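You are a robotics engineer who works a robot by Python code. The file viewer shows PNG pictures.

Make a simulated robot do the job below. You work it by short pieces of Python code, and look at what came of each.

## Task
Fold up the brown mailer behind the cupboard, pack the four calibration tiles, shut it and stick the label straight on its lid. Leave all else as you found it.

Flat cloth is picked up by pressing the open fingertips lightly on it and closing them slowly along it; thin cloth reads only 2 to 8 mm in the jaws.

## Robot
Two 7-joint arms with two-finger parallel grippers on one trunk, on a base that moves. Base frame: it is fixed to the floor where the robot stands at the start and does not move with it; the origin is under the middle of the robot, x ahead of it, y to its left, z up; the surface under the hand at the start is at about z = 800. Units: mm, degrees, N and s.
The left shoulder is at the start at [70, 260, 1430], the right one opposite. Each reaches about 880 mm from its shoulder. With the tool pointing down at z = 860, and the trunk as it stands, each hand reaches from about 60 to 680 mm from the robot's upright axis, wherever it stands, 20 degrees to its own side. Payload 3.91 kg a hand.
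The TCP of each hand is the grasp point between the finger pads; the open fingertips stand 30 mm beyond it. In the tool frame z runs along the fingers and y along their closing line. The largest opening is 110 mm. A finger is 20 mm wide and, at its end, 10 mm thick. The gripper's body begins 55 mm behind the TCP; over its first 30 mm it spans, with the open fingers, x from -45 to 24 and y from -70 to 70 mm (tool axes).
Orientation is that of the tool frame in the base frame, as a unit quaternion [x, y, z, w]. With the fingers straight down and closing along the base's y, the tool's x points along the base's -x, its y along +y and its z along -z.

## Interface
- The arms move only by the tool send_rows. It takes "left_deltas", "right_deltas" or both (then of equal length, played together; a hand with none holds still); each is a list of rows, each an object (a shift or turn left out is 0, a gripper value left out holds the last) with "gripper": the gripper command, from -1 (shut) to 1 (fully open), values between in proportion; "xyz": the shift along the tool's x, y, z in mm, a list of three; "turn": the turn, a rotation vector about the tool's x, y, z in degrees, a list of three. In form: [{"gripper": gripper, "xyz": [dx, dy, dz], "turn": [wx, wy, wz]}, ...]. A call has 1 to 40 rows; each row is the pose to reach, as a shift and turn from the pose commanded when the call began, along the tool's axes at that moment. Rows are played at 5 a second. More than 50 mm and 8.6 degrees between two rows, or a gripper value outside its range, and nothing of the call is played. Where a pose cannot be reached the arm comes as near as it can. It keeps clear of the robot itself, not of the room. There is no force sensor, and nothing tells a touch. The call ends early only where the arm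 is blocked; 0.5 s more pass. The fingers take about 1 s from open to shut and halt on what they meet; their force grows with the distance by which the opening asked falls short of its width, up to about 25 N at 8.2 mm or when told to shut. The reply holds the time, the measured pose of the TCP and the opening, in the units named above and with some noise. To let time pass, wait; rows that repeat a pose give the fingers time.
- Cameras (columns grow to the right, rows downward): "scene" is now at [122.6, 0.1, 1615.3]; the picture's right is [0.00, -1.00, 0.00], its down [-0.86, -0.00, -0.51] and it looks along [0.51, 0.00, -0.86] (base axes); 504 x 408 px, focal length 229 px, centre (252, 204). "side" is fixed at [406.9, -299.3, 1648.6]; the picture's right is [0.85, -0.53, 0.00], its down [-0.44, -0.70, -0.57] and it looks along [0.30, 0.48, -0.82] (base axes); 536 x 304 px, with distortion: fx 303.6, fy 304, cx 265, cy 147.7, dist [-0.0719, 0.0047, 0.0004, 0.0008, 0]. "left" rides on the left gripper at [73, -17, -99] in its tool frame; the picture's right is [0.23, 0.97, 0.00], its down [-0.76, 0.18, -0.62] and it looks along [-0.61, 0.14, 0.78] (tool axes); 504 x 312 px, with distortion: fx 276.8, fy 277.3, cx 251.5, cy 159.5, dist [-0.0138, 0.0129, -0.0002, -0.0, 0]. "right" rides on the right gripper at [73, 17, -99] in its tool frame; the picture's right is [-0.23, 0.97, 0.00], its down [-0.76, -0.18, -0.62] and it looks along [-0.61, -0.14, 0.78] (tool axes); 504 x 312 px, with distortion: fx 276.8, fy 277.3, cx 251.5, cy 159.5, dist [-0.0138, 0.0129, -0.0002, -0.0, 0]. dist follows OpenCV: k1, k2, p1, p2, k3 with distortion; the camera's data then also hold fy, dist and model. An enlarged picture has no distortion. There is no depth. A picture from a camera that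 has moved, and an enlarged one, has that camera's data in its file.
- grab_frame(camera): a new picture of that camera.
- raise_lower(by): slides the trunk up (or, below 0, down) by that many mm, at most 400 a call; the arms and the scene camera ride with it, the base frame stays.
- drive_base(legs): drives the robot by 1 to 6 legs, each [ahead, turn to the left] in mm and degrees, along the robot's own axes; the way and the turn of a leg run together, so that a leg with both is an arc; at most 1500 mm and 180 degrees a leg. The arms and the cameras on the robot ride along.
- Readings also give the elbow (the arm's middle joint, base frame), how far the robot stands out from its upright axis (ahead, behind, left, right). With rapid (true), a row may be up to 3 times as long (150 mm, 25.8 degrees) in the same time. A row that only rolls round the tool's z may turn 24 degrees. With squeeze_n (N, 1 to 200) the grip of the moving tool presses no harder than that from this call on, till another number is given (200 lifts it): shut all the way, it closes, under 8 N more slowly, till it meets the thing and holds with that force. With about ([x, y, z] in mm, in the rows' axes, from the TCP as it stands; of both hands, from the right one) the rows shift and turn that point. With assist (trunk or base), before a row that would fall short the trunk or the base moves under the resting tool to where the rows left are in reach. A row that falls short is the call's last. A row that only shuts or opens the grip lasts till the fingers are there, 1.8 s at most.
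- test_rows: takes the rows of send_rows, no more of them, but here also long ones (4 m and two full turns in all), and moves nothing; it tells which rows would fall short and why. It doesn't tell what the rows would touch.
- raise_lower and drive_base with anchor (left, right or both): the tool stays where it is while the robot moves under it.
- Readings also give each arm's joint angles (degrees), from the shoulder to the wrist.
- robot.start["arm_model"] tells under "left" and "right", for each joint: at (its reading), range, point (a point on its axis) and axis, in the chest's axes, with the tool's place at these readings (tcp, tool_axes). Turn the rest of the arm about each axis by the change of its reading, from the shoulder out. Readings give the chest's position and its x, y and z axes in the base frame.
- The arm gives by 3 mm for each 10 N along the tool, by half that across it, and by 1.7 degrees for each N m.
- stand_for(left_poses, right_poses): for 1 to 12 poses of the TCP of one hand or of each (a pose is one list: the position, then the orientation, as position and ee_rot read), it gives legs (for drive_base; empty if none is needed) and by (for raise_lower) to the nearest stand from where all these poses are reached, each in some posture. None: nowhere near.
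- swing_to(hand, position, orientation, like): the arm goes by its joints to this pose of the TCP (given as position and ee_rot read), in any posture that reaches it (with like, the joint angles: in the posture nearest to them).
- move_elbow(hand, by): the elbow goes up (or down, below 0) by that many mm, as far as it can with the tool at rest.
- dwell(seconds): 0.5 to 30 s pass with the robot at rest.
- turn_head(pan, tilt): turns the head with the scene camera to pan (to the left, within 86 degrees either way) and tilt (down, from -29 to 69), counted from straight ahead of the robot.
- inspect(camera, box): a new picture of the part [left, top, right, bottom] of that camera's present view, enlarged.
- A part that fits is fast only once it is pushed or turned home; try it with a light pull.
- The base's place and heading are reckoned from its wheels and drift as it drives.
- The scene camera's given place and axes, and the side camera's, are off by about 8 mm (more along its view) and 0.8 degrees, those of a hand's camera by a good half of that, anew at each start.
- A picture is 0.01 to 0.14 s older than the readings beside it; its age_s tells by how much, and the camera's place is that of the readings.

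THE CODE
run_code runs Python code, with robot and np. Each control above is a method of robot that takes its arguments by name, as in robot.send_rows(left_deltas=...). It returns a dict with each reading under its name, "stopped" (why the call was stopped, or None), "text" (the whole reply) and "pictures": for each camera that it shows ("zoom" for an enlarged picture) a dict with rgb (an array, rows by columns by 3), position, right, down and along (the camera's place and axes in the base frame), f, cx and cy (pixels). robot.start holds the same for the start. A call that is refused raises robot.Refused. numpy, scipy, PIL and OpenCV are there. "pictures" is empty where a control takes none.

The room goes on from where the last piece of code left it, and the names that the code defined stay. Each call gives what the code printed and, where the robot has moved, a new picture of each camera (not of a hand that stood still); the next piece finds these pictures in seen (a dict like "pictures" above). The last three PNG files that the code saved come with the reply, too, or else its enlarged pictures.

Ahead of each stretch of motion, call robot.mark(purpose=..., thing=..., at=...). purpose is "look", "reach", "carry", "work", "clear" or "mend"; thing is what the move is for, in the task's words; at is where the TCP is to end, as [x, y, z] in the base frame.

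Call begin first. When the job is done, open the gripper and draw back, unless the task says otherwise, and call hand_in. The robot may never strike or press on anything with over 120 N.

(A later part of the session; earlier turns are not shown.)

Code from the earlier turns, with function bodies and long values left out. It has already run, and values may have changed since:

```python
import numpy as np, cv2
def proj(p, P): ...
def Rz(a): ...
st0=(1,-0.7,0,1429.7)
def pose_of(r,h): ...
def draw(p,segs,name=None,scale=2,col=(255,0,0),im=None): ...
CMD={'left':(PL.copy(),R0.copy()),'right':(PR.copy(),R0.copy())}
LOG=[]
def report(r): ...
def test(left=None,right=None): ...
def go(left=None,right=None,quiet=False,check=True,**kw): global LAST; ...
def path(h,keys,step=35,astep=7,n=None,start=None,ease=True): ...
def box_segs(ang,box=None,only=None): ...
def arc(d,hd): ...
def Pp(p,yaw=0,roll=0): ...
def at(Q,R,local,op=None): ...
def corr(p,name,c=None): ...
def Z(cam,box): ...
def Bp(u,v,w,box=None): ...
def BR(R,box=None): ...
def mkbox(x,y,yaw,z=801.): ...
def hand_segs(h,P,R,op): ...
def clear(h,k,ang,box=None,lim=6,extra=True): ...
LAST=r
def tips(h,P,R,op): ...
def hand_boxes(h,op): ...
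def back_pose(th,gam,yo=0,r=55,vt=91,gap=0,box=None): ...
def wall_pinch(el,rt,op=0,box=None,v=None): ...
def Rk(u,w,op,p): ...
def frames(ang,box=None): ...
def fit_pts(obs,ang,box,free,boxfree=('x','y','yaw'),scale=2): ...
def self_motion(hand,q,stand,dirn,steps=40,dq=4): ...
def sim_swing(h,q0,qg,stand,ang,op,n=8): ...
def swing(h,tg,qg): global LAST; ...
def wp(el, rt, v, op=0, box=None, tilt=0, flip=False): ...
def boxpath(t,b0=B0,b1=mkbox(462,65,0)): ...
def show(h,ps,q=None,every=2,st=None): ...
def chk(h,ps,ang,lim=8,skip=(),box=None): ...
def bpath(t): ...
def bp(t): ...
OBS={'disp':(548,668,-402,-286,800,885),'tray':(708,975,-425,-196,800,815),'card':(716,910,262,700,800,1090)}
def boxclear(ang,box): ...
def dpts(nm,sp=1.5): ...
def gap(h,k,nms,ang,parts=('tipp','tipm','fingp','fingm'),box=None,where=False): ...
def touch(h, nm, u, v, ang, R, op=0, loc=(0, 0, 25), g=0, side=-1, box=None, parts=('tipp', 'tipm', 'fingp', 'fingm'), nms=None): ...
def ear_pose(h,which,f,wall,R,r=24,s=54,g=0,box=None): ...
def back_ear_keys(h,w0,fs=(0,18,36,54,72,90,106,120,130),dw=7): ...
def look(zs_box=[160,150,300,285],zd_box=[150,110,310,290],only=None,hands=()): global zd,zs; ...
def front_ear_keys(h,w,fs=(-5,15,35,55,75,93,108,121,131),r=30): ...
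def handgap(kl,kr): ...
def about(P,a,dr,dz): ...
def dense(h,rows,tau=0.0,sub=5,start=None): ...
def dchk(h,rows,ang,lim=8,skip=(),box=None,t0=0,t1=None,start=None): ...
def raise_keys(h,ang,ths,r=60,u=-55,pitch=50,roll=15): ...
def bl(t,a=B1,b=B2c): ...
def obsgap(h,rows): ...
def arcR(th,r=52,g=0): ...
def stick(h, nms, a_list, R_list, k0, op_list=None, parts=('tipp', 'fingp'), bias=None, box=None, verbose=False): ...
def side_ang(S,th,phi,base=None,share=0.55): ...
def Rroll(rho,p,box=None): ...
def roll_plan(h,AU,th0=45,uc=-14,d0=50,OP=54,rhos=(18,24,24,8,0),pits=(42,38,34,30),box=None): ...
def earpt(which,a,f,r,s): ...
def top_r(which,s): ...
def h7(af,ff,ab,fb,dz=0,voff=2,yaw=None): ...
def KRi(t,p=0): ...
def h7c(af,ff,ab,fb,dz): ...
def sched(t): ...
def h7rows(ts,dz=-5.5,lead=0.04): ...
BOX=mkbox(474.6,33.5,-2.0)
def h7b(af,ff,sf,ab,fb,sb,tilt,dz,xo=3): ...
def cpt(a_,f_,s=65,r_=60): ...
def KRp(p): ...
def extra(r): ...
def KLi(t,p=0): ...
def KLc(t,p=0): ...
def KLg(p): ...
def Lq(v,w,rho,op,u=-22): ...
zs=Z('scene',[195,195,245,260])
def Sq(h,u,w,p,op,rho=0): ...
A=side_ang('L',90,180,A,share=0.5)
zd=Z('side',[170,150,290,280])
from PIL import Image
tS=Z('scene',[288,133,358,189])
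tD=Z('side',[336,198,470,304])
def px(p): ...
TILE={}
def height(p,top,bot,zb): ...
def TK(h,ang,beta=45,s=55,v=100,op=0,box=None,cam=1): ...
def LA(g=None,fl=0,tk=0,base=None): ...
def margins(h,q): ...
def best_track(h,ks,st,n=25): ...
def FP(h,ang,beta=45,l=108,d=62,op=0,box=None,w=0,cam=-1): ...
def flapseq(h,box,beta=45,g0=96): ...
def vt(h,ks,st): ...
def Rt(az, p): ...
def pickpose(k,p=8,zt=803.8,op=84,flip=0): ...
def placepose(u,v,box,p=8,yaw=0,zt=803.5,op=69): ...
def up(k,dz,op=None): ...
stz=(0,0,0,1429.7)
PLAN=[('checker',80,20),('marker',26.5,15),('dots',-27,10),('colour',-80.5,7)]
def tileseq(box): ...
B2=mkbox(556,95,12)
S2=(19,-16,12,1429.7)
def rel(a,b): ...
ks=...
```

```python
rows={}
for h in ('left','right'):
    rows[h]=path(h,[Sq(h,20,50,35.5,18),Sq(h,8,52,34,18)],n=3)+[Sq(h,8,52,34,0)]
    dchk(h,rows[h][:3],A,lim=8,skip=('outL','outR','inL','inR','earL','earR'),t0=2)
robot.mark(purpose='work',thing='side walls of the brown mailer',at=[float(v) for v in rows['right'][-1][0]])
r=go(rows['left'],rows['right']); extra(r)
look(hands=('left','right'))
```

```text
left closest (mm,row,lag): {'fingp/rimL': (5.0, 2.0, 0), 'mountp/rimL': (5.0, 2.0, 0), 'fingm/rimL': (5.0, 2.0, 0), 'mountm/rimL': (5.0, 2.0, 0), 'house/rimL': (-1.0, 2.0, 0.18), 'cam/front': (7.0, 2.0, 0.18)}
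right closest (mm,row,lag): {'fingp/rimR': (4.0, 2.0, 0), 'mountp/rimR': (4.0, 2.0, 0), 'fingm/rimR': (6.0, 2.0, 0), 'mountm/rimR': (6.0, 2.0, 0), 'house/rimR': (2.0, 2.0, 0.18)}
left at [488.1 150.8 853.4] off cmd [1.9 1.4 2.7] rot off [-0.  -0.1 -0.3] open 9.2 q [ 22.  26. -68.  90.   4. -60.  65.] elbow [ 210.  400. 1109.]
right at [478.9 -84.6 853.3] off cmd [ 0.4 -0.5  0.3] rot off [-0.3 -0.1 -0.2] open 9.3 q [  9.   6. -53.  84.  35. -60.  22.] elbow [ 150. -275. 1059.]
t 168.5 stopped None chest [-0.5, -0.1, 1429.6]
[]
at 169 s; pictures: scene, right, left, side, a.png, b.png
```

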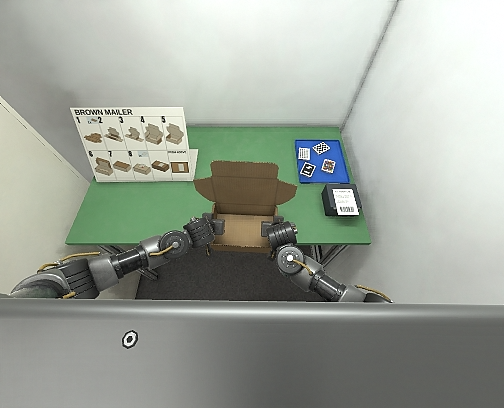

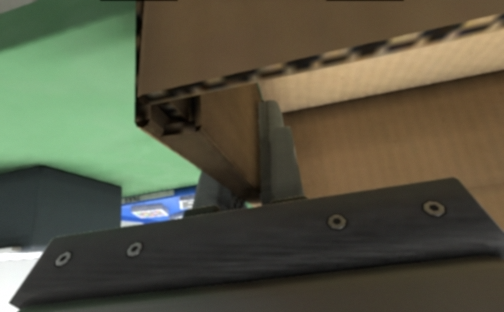

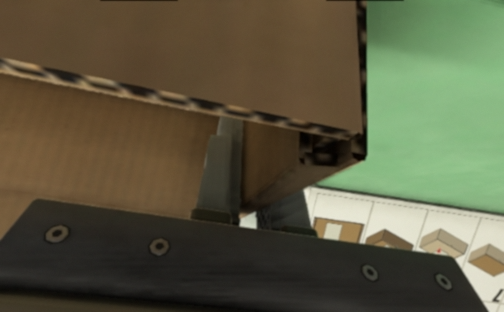

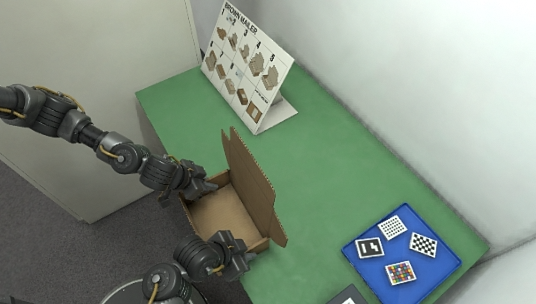

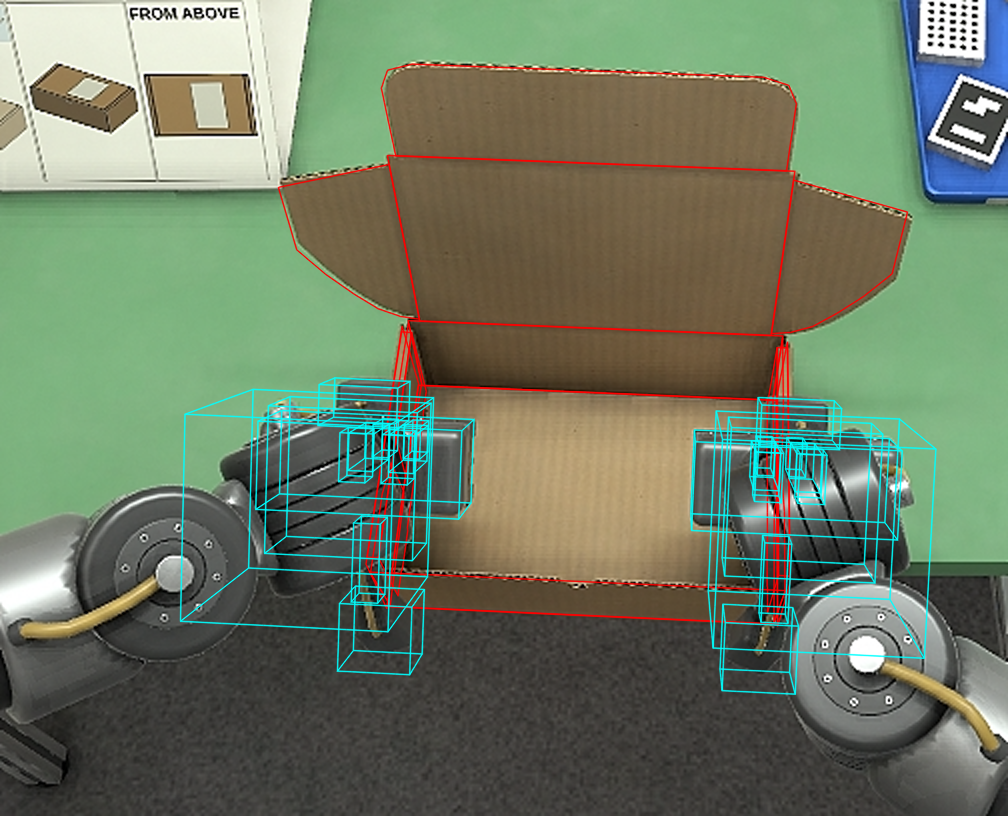

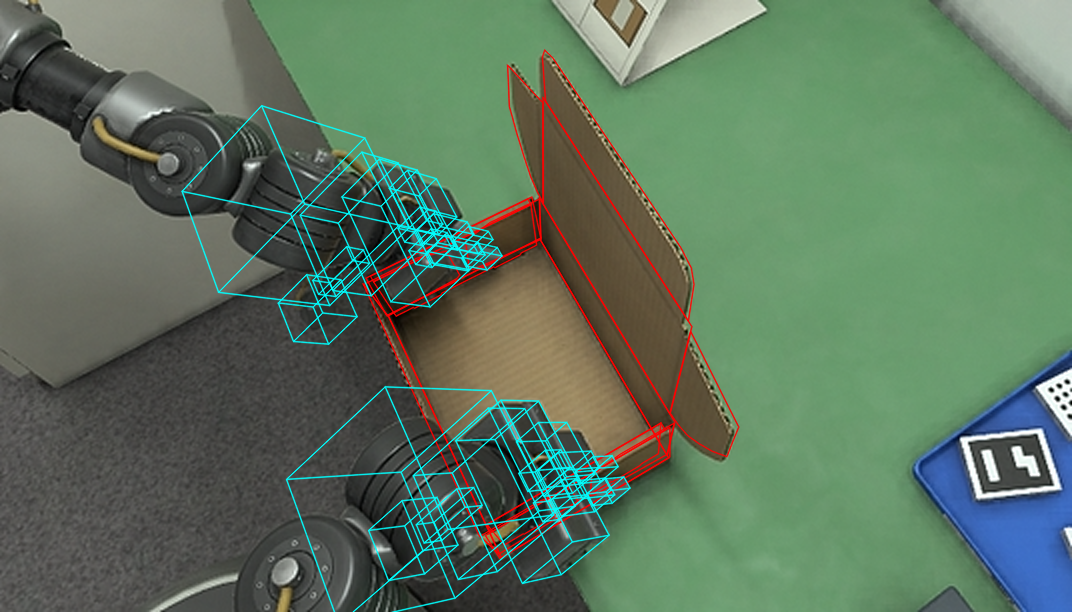

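```python
def moved(k,b0,b1):
    Rr=Rz(b1['yaw']-b0['yaw']); return (np.array(b1['c'])+Rr@(k[0]-np.array(b0['c'])),Rr@k[1],k[2])
B0=dict(BOX); rows={'left':[],'right':[]}
fr=[0.0,0.08,0.24,0.45,0.66,0.84,0.96,1.0,1.0]; zz=[6,9,10,10,10,9,7,3,0]
for f,z in zip(fr,zz):
    b=mkbox(B0['c'][0]+f*(556-B0['c'][0]),B0['c'][1]+f*(95-B0['c'][1]),B0['yaw']+f*(12-B0['yaw']),801.+z)
    for h in rows: rows[h].append(moved((CMD[h][0],CMD[h][1],0),B0,b))
for h in rows: show(h,rows[h],every=3)
print(test(rows['left'],rows['right'])[:200])
robot.mark(purpose='carry',thing='brown mailer',at=[float(v) for v in rows['right'][-1][0]])
r=go(rows['left'],rows['right']); BOX=mkbox(556,95,12)
look([145,128,285,262],[150,80,320,260])
```

```text
3 [499. 165. 861.] [ 21.  26. -64.  90.   2. -62.  66.] elb [ 212.  399. 1106.] err 0
   6 [531. 201. 860.] [ 22.  25. -59.  85.   0. -63.  69.] elb [ 217.  395. 1107.] err 0
   9 [539. 210. 851.] [ 22.  24. -58.  82.   1. -61.  70.] elb [ 220.  391. 1106.] err 0
   3 [505. -69. 863.] [ 12.   4. -50.  82.  28. -60.  22.] elb [ 167. -264. 1063.] err 0
   6 [571. -29. 862.] [ 19.  -3. -42.  67.  12. -54.  22.] elb [ 218. -222. 1082.] err 0
   9 [588. -18. 853.] [ 22.  -5. -40.  59.   9. -50.  22.] elb [ 236. -208. 1092.] err 0
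every row is in reach
left at [541.3 211.2 853.3] off cmd [2.1 1.  2.6] rot off [-0.1 -0.2 -0.2] open 9.2 q [ 22.  24. -57.  82.   1. -61.  69.] elbow [ 221.  390. 1108.]
right at [589.5 -19.8 853. ] off cmd [ 1.3 -1.6  0. ] rot off [-0.2 -0.2 -0.1] open 9.3 q [ 23.  -5. -40.  59.   9. -49.  21.] elbow [ 238. -204. 1095.]
t 170.6 stopped None chest [-0.6, -0.3, 1429.6]
at 171 s; pictures: scene, right, left, side, a.png, b.png
```

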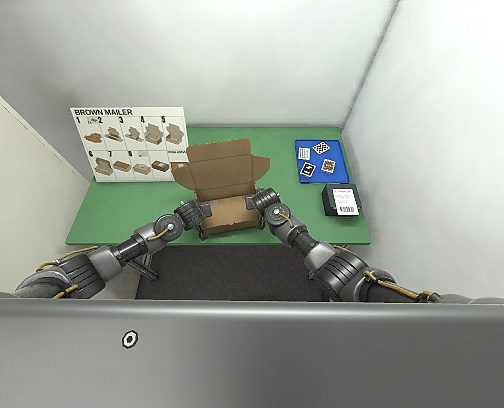

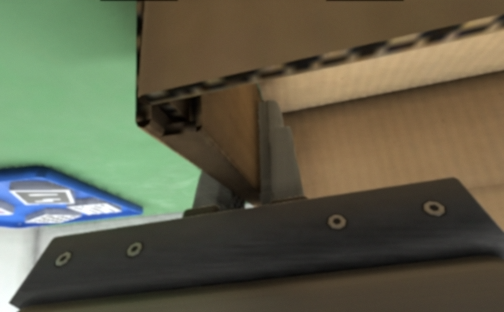

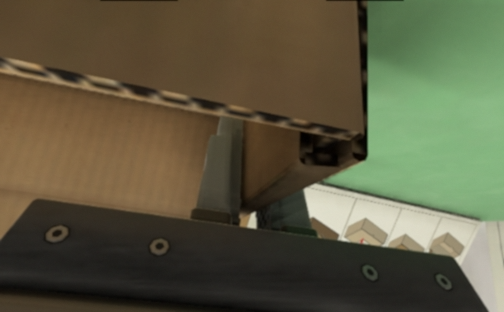

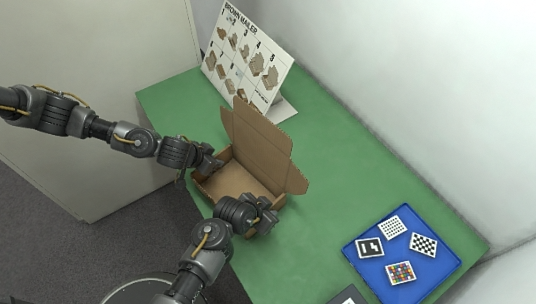

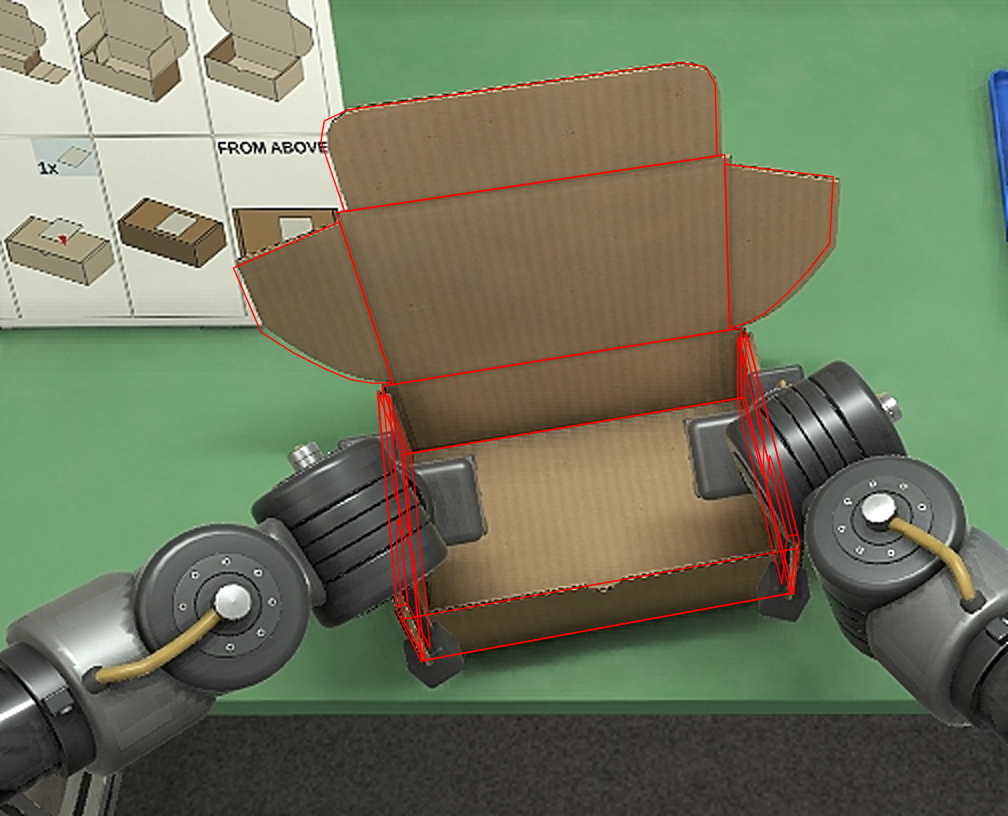

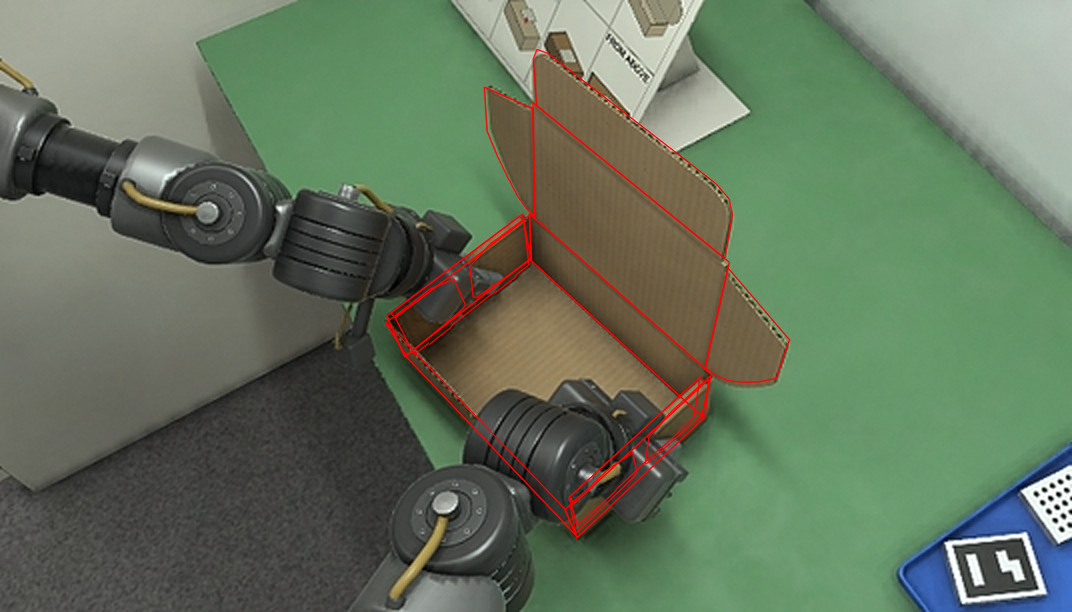

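```python
parkL=(np.array([470,290,950.]),Rt(10,30),26); parkR=(np.array([320,-315,955.]),Rt(15,15),84)
rows={}
rows['left']=[Sq('left',8,52,34,26)]+path('left',[Sq('left',-8,90,34,26),Sq('left',-28,130,33,26),parkL],start=Sq('left',8,52,34,26),step=38)
rows['right']=[Sq('right',8,52,34,26)]+path('right',[Sq('right',-8,90,34,26),Sq('right',-28,130,32,30),(np.array([450,-150,950.]),Rt(13,24),60),parkR],start=Sq('right',8,52,34,26),step=42)
for h in rows:
    print(len(rows[h])); show(h,rows[h],every=3); dchk(h,rows[h],A,lim=14,t0=1.2)
print(test(rows['left'],rows['right'])[:300])
# sweep of the parked hands during the drive
for h,k in (('left',parkL),('right',parkR)):
    worst={}
    for f in np.linspace(0,1,11):
        x,y=arc(205*f+1e-6,25*f+1e-6)[:2]; Rm=Rz(25*f); kk=(Rm@k[0]+[x,y,0],Rm@k[1],k[2])
        for c in clear(h,kk,A,lim=70):
            n,d=c.split(); worst[n]=min(worst.get(n,999),float(d))
    print(h,kk[0].round(0),worst)
```

```text
7
   3 [517. 205. 904.] [ 19.  27. -53.  96.  -2. -72.  69.] elb [ 204.  408. 1107.] err 0
   6 [478. 254. 948.] [  4.  23. -23. 110. -19. -79.  59.] elb [ 122.  397. 1080.] err 0
   7 [470. 290. 950.] [ -1.  17.  -7. 112. -30. -78.  53.] elb [  92.  369. 1067.] err 0
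left closest (mm,row,lag): {'tipp/fearL': (12.0, 1.5, 0), 'fingp/fearL': (12.0, 1.25, 0), 'tipm/fearL': (13.0, 1.5, 0), 'fingm/fearL': (13.0, 1.25, 0), 'tipp/bearL': (11.0, 3.0, 0.18), 'fingp/bearL': (12.0, 1.25, 0), 'tipm/bearL': (13.0, 1.25, 0), 'fingm/bearL': (13.0, 1.25, 0), 'tipp/outL': (9.0, 1.25, 0), 'fingp/outL': (9.0, 1.25, 0), 'mountp/outL': (9.0, 1.25, 0.18), 'house/outL': (6.0, 1.25, 0.18), 'fingp/rimL': (9.0, 1.25, 0), 'mountp/rimL': (9.0, 1.25, 0.18), 'fingm/rimL': (9.0, 1.25, 0), 'mountm/rimL': (9.0, 1.25, 0.18), 'house/rimL': (6.0, 1.25, 0.18), 'tipm/inL': (9.0, 1.25, 0), 'fingm/inL': (9.0, 1.25, 0), 'mountm/inL': (9.0, 1.25, 0.18), 'house/inL': (6.0, 1.25, 0.18), 'tipm/rimL': (9.0, 2.0, 0), 'tipp/rimL': (9.0, 2.0, 0), 'mountp/fearL': (13.0, 1.25, 0.18), 'house/fearL': (10.0, 1.25, 0.18)}
15
   3 [568. -22. 901.] [ 19.  -2. -41.  75.  11. -61.  19.] elb [ 216. -227. 1081.] err 0
   6 [513. -63. 943.] [ 13.   4. -39.  96.  11. -78.  17.] elb [ 177. -265. 1065.] err 0
   9 [ 438. -165.  951.] [ -4.   3. -17. 114.   2. -87.   2.] elb [  76. -269. 1050.] err 0
   12 [ 371. -249.  954.] [-13. -10.   8. 124.   1. -93. -27.] elb [  17. -200. 1059.] err 0
   15 [ 320. -315.  955.] [-13. -16.  24. 128.   8. -99. -52.] elb [  17. -167. 1066.] err 0
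right closest (mm,row,lag): {'tipp/fearR': (12.0, 1.5, 0), 'fingp/fearR': (11.0, 1.25, 0), 'fingm/fearR': (13.0, 1.25, 0), 'tipp/bearR': (11.0, 1.25, 0), 'fingp/bearR': (11.0, 1.25, 0.18), 'tipm/bearR': (13.0, 1.25, 0), 'fingm/bearR': (13.0, 1.25, 0), 'tipp/outR': (14.0, 1.25, 0), 'fingp/outR': (14.0, 1.25, 0), 'tipm/outR': (10.0, 1.25, 0), 'fingm/outR': (10.0, 1.25, 0), 'mountm/outR': (11.0, 1.25, 0.18), 'house/outR': (9.0, 1.25, 0.18), 'fingp/rimR': (8.0, 1.25, 0), 'mountp/rimR': (9.0, 1.25, 0.18), 'fingm/rimR': (10.0, 1.25, 0), 'mountm/rimR': (11.0, 1.25, 0.18), 'house/rimR': (9.0, 1.25, 0.18), 'tipp/inR': (8.0, 1.25, 0), 'fingp/inR': (8.0, 1.25, 0), 'mountp/inR': (9.0, 1.25, 0.18), 'house/inR': (9.0, 1.25, 0.18), 'tipm/fearR': (13.0, 1.5, 0), 'tipp/rimR': (8.0, 1.75, 0), 'tipm/rimR': (10.0, 2.0, 0), 'house/fearR': (12.0, 1.25, 0.18)}
every row is in reach
left [502. 505. 950.] {}
right [ 622. -106.  955.] {'tipm/disp': 53.0, 'tipp/outR': 63.0, 'tipp/rimR': 63.0, 'tipp/inR': 67.0}
at 171 s; pictures: scene, side
```

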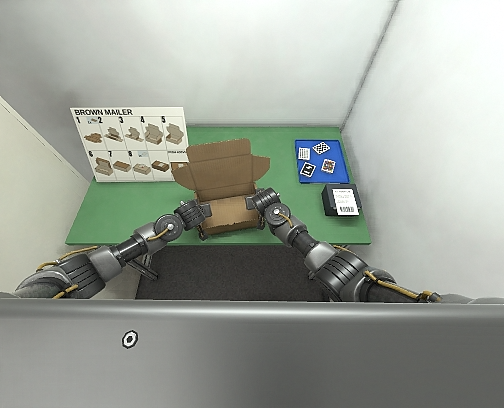

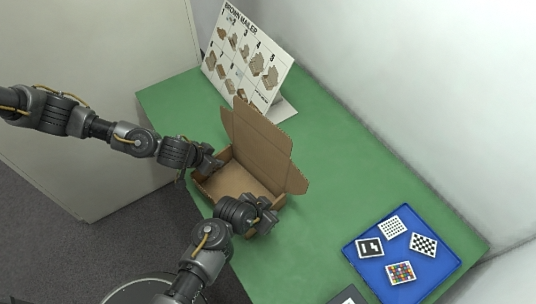

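```python
rows['left']=[Sq('left',8,52,34,26)]+path('left',[Sq('left',-8,90,34,26),Sq('left',-28,130,33,26),parkL],start=Sq('left',8,52,34,26),n=8)
robot.mark(purpose='clear',thing='brown mailer',at=[float(v) for v in parkR[0]])
r=go(rows['left'],rows['right']); print(r['stands out'])
look([145,128,285,262],[150,80,320,260])
```

```text
left at [470.9 290.1 951.3] off cmd [0.9 0.1 1.3] rot off [-0.3 -0.5 -0.1] open 26.1 q [ -1.  19.  -9. 111. -31. -77.  57.] elbow [  98.  379. 1071.]
right at [ 322.  -315.1  955.2] off cmd [ 2.  -0.1  0.2] rot off [0.2 0.1 0.2] open 84.3 q [-14. -10.  17. 128.  20. -99. -54.] elbow [   5. -199. 1058.]
t 174.8 stopped None chest [0.2, 0.5, 1430.7]
[497.0, 284.0, 446.0, 384.0]
at 175 s; pictures: scene, right, left, side, a.png, b.png
```

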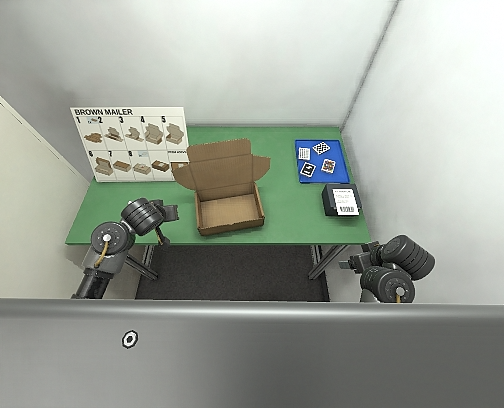

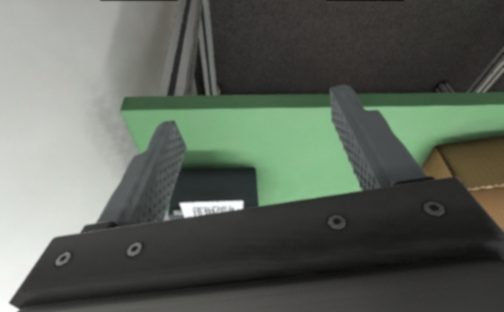

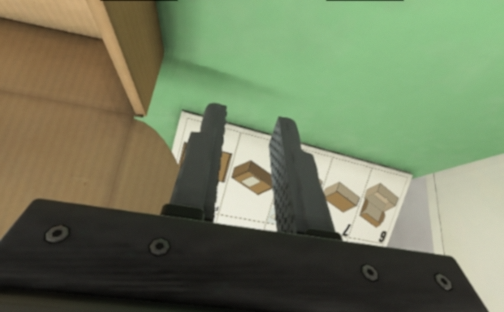

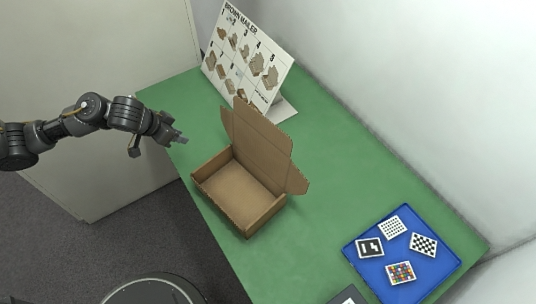

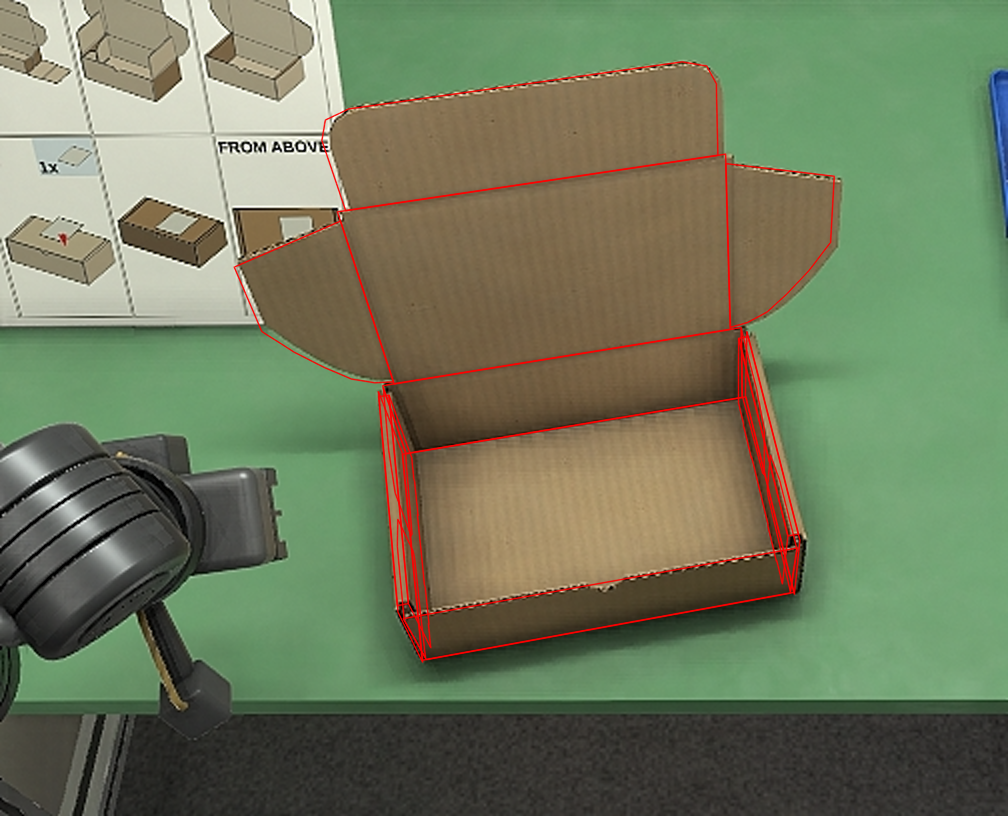

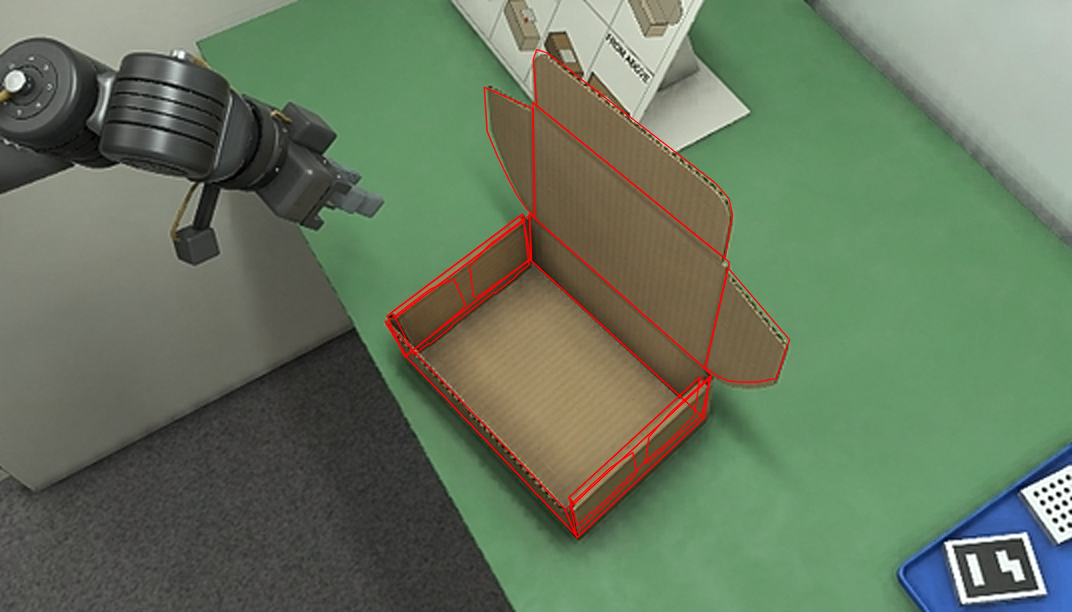

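```python
def zbox(cam,P,half=25):
    s=robot.grab_frame(camera=cam)['pictures'][cam]; s=corr(s,cam); p=np.array(proj(s,np.array(P))).reshape(-1,2)
    lo=p.min(0)-half; hi=p.max(0)+half; H,W=s['rgb'].shape[:2]
    return Z(cam,[int(max(lo[0],0)),int(max(lo[1],0)),int(min(hi[0],W)),int(min(hi[1],H))])
def sv(p,n,sc=2): Image.fromarray(p['rgb']).resize((p['rgb'].shape[1]*sc,p['rgb'].shape[0]*sc),Image.BICUBIC).save(n)
z1=zbox('side',[Bp(-77,115,0),Bp(77,115,0),Bp(77,115,77),Bp(-77,115,77)],4); sv(z1,'t1.png')
z2=zbox('scene',[Bp(-77,-115,0),Bp(77,-115,0),Bp(77,-115,77),Bp(-77,-115,77)],5); sv(z2,'t2.png')
z3=zbox('scene',[Bp(-77,115,0),Bp(77,115,0),Bp(77,115,77),Bp(-77,115,77)],5); sv(z3,'t3.png')
```

```text
at 175 s; pictures: t1.png, t2.png, t3.png
```

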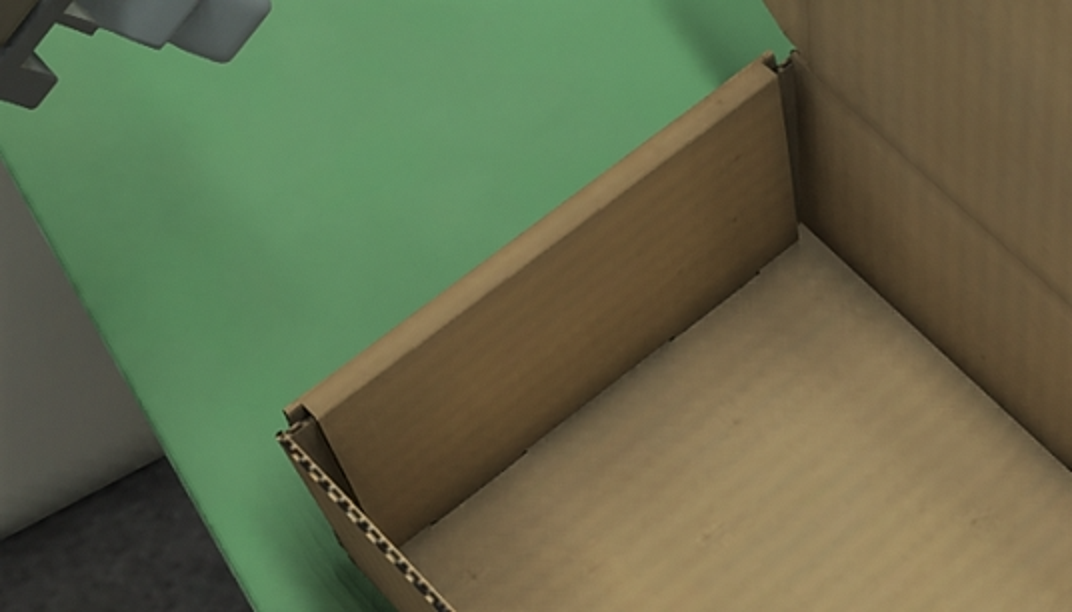

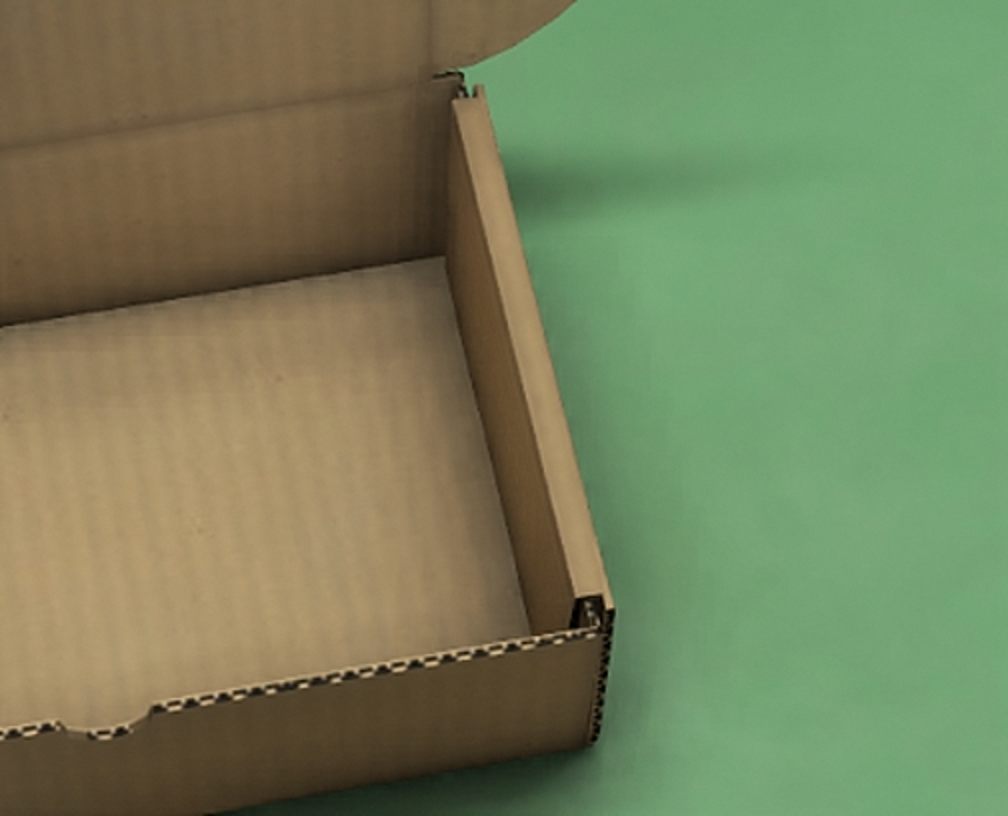

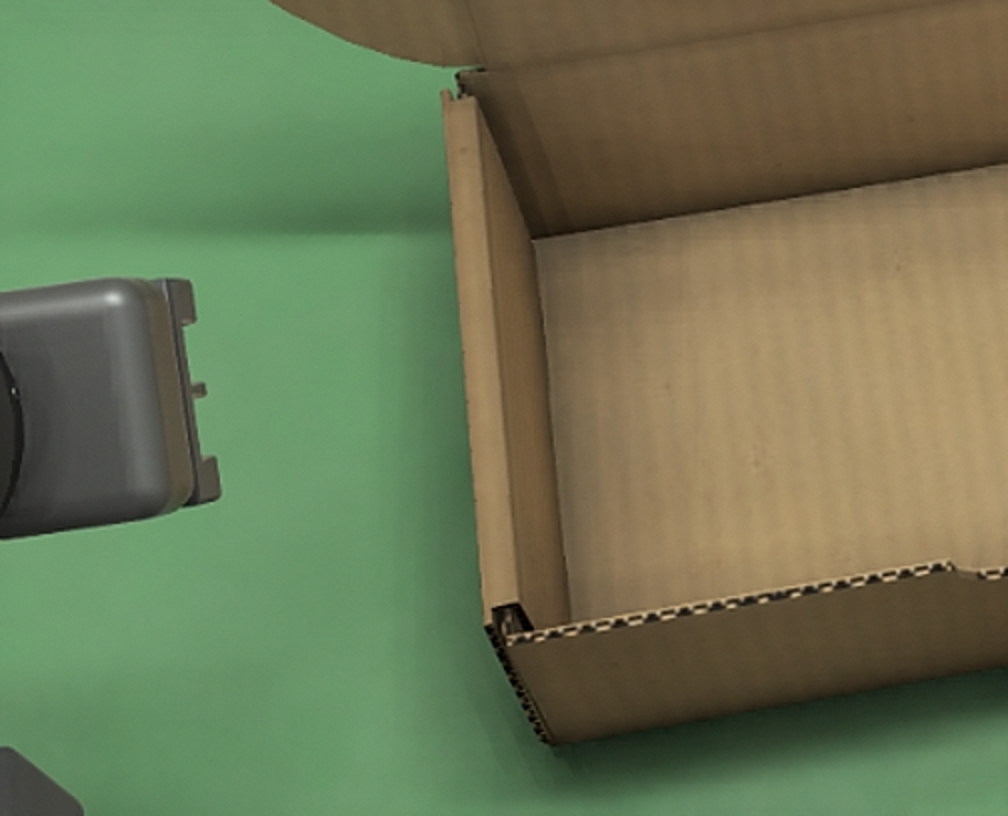

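```python
obs=[(z1,'front',-151,116.8,279,435),(z1,'outL',-77.7,195.3,285,411),(z1,'outL',77.7,195.3,768,51),(z1,'back',150,116.8,797,50),
(z2,'front',-151,-116.8,599,627),(z2,'front',-76.5,-116.8,590,745),(z2,'outR',-77.7,-195.3,611,610),(z2,'outR',77.7,-195.3,479,86),(z2,'back',150,-116.8,461,73),
(z3,'front',-151,116.8,508,640),(z3,'front',-76.5,116.8,553,744),(z3,'outL',-77.7,195.3,487,625),(z3,'outL',77.7,195.3,446,91),(z3,'back',150,116.8,458,73),
(zs,'flapR',269,-174.3,841,180),(zs,'flapL',269,174.3,240,267),(zs,'lid',298,-109.5,732,156),(zd,'flapL',269,174.3,487,88),(zd,'flapR',269,-174.3,790,343)]
A2,Bx=fit_pts(obs,A,BOX,('front','back','outL','outR','lid'))
A.update(A2); BOX=Bx; BOXroom=dict(BOX); print(BOX,A)
# landmarks for after the drive
LM={'dispFL':np.array([656.2,-289.8,871.9]),'labelFL':np.array([630.5,-311.3,874.5])}
tS0,tD0=tS,tD
```

```text
{'x': np.float64(556.1), 'y': np.float64(92.6), 'yaw': np.float64(11.7), 'front': np.float64(86.4), 'back': np.float64(84.2), 'outL': np.float64(88.8), 'outR': np.float64(88.9), 'lid': np.float64(0.0)} res [ 2.  3.  2.  1.  3. 10.  1.  3.  2.  2. 12.  3.  1.  4.  2.  1.  1.  1.  1.]
{'c': array([556.07101559,  92.57046229, 801.        ]), 'yaw': np.float64(11.658775082349987)} {'front': np.float64(86.38497815579387), 'back': np.float64(84.23591751149752), 'lid': np.float64(0.0008611416399186584), 'fearL': 90, 'fearR': 90, 'bearL': 90, 'outL': np.float64(88.83290207228526), 'bearR': 90, 'tuck': 3, 'outR': np.float64(88.91197182600784), 'inR': 90.0, 'rimR': 90.0, 'rimL': 90.0, 'inL': 90.0, 'flapL': 0, 'flapR': 0}
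at 175 s; pictures: none, as the robot has not moved
```

```python
def drive(legs):
    global LAST,st0
    o=LAST['robot x, y, heading']; old={h:pose_of(LAST,h) for h in CMD}
    r=robot.drive_base(legs=legs); LAST=r; LOG.append(r); n=r['robot x, y, heading']; Rr=Rz(n[2]-o[2])
    for h in CMD:
        P=Rr@(CMD[h][0]-[o[0],o[1],0])+[n[0],n[1],0]; CMD[h]=(P,Rr@CMD[h][1])
    st0=(n[0],n[1],n[2],r['chest position'][2]); print(o,'->',n); report(r); print(r['stands out']); extra(r); return r
print(LAST['robot x, y, heading'])
robot.mark(purpose='reach',thing='calibration tiles',at=[622.,-106.,955.])
r=drive([[205,25]])
```

```text
[-2.7, -0.6, -0.1]
[-2.7, -0.6, -0.1] -> [197.5, 37.9, 24.5]
left at [503.2 499.8 949.4] off cmd [-3.1  0.9 -0.6] rot off [-0.2 -0.4 -0.1] open 26.1 q [ -1.  19.  -9. 111. -31. -77.  57.] elbow [ 120.  426. 1073.]
right at [ 618.1 -111.7  954.3] off cmd [-3.7  1.9 -0.7] rot off [-0.1  0.2 -0.2] open 84.3 q [-16.  -6.  12. 128.  27. -99. -54.] elbow [ 286. -167. 1058.]
t 177.7 stopped None chest [194.9, 42.4, 1430.2]
[498.0, 284.0, 447.0, 384.0]
[]
at 178 s; pictures: scene, right, left, side
```

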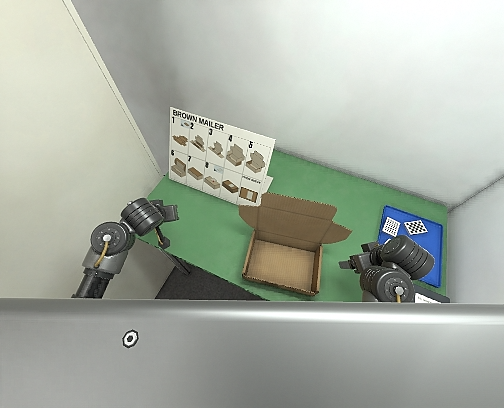

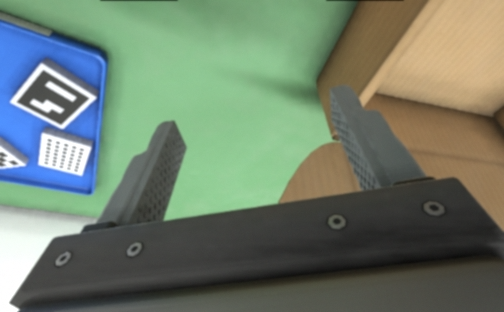

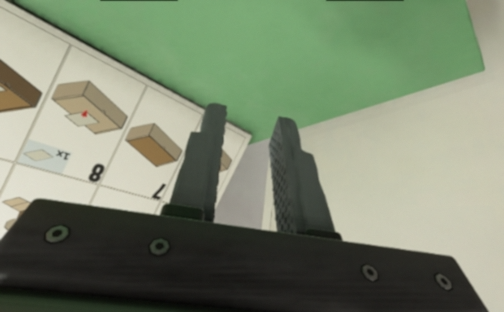

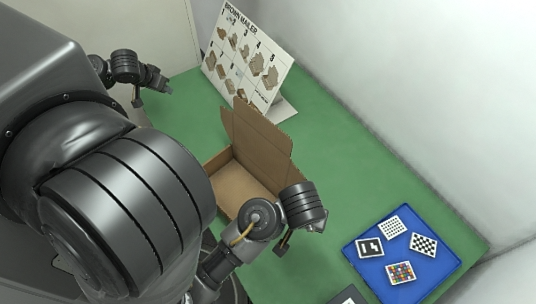

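```python
CMD['right']=(np.array([616.3,-112.4,954.6]),CMD['right'][1]); CMD['left']=(np.array([502.4,499.3,949.]),CMD['left'][1])
st0=(195.2,41.8,24.5,1430.2)
zt=Z('scene',[375,200,450,260]); im=draw(zt,[(C[i],C[(i+1)%4]) for C in TILE.values() for i in range(4)]); Image.fromarray(im).save('t1.png')
zb=Z('scene',[232,188,358,300]); im=draw(zb,box_segs(A,BOX,only=['base','front','back','lid','tuck','flapL','flapR','rimL','rimR'])); Image.fromarray(im).save('t2.png')
zh=Z('right',[0,30,140,200]); im=draw(zh,[(C[i],C[(i+1)%4]) for C in TILE.values() for i in range(4)]); Image.fromarray(im).save('t3.png')
print(LAST['chest axes'])
```

```text
[[0.9098, 0.4151, -0.0015], [-0.4151, 0.9098, -0.0005], [0.0012, 0.0011, 1.0]]
at 178 s; pictures: t1.png, t2.png, t3.png
```

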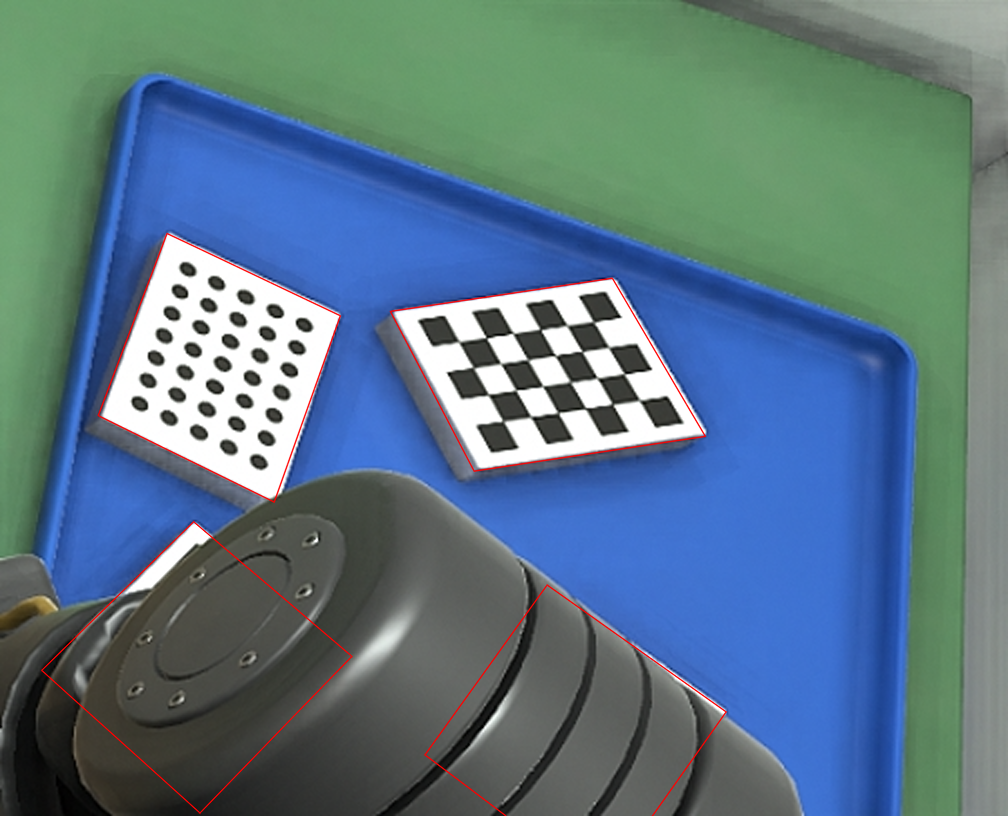

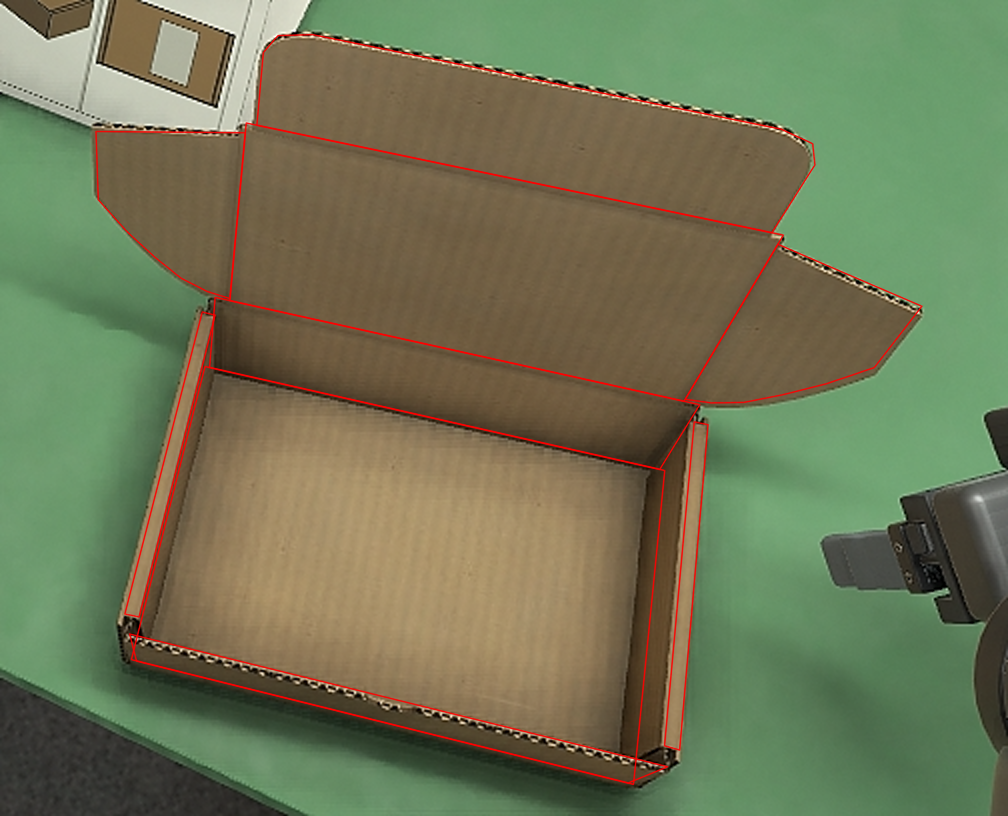

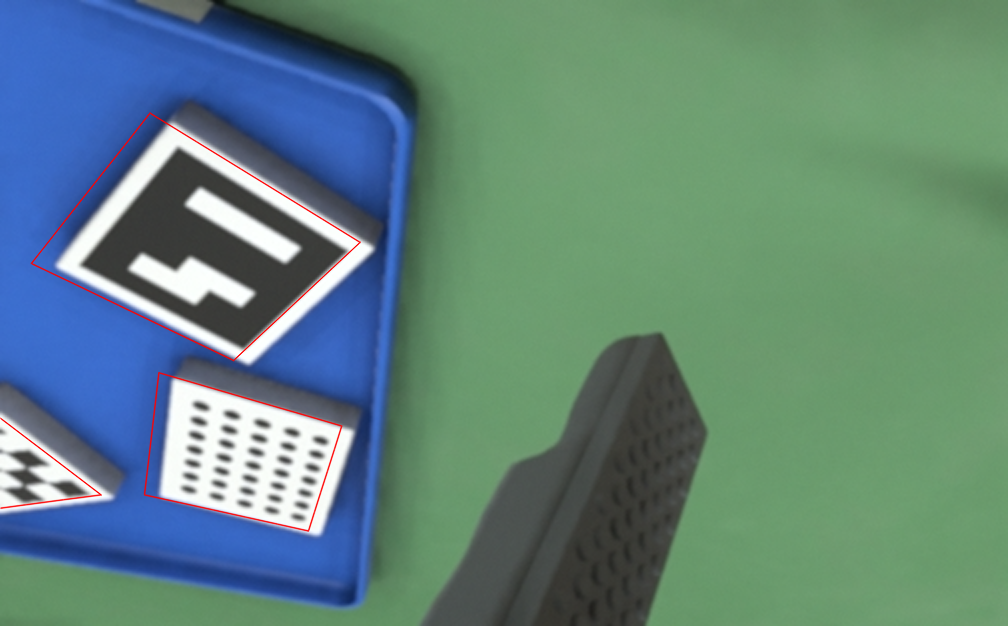

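```python
OBS['disp']=(547,658,-404,-288,800,873); OBS['label']=(515,632,-390,-309,868,877)
def back(k,d,op=None): return (k[0]-d*k[1][:,2],k[1],k[2] if op is None else op)
a=pickpose('checker',20,zt=803.6,op=84)
pre=back(a,42)
rows=path('right',[(np.array([730,-235,935.]),Rt(37,17),84),pre],step=42)
print(len(rows)); show('right',rows+[a],every=2); dchk('right',rows,A,lim=40); print(obsgap('right',rows)); print(test(right=rows+[a])[:200])
robot.mark(purpose='reach',thing='checker calibration tile',at=[float(v) for v in a[0]])
r=go(right=rows); print(r['stands out'])
zh=Z('right',[100,0,400,200]); im=draw(zh,[(C[i],C[(i+1)%4]) for C in TILE.values() for i in range(4)]); im=draw(zh,hand_segs('right',*pose_of(r,'right'),r['right_opening'])[:72],col=(0,255,255),im=im); Image.fromarray(im).save('t3.png')
```

```text
11
   2 [ 651. -156.  951.] [  -9.   -7.   23.  123.   33. -102.  -70.] elb [ 324. -145. 1054.] err 0
   4 [ 699. -208.  942.] [   1.   -6.   35.  114.   37. -102.  -84.] elb [ 385. -136. 1052.] err 0
   6 [ 756. -256.  928.] [ 11.  -2.  46. 100.  38. -99. -94.] elb [ 458. -136. 1063.] err 0
   8 [ 815. -297.  907.] [  22.    3.   56.   83.   35.  -91. -101.] elb [ 531. -143. 1089.] err 0
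   10 [ 868. -327.  884.] [  31.   10.   65.   63.   29.  -79. -102.] elb [ 590. -168. 1124.] err 0
   12 [ 902. -329.  835.] [ 37.  18.  71.  38.  21. -62. -98.] elb [ 624. -207. 1155.] err 0
right closest (mm,row,lag): {'tipp/tray': (28.0, 11.0, 0), 'tipm/tray': (28.0, 11.0, 0)}
{'disp': (89, 'tipm'), 'tray': (28, 'tipp'), 'card': (358, 'tipp'), 'label': (100, 'cam')}
every row is in reach
left at [500.9 499.  950.7] off cmd [-1.5 -0.3  1.7] rot off [-0.2 -0.5 -0.1] open 26.1 q [ -1.  19.  -9. 111. -31. -77.  57.] elbow [ 120.  426. 1073.]
right at [ 889.8 -336.   876.8] off cmd [-0.   0.9  2.1] rot off [-0.1 -0.   0.3] open 84.3 q [ 34.  14.  66.  54.  23. -74. -98.] elbow [ 608. -185. 1137.]
t 180.4 stopped None chest [193.9, 41.2, 1429.9]
[504.0, 284.0, 446.0, 696.0]
at 180 s; pictures: scene, right, side, t3.png
```

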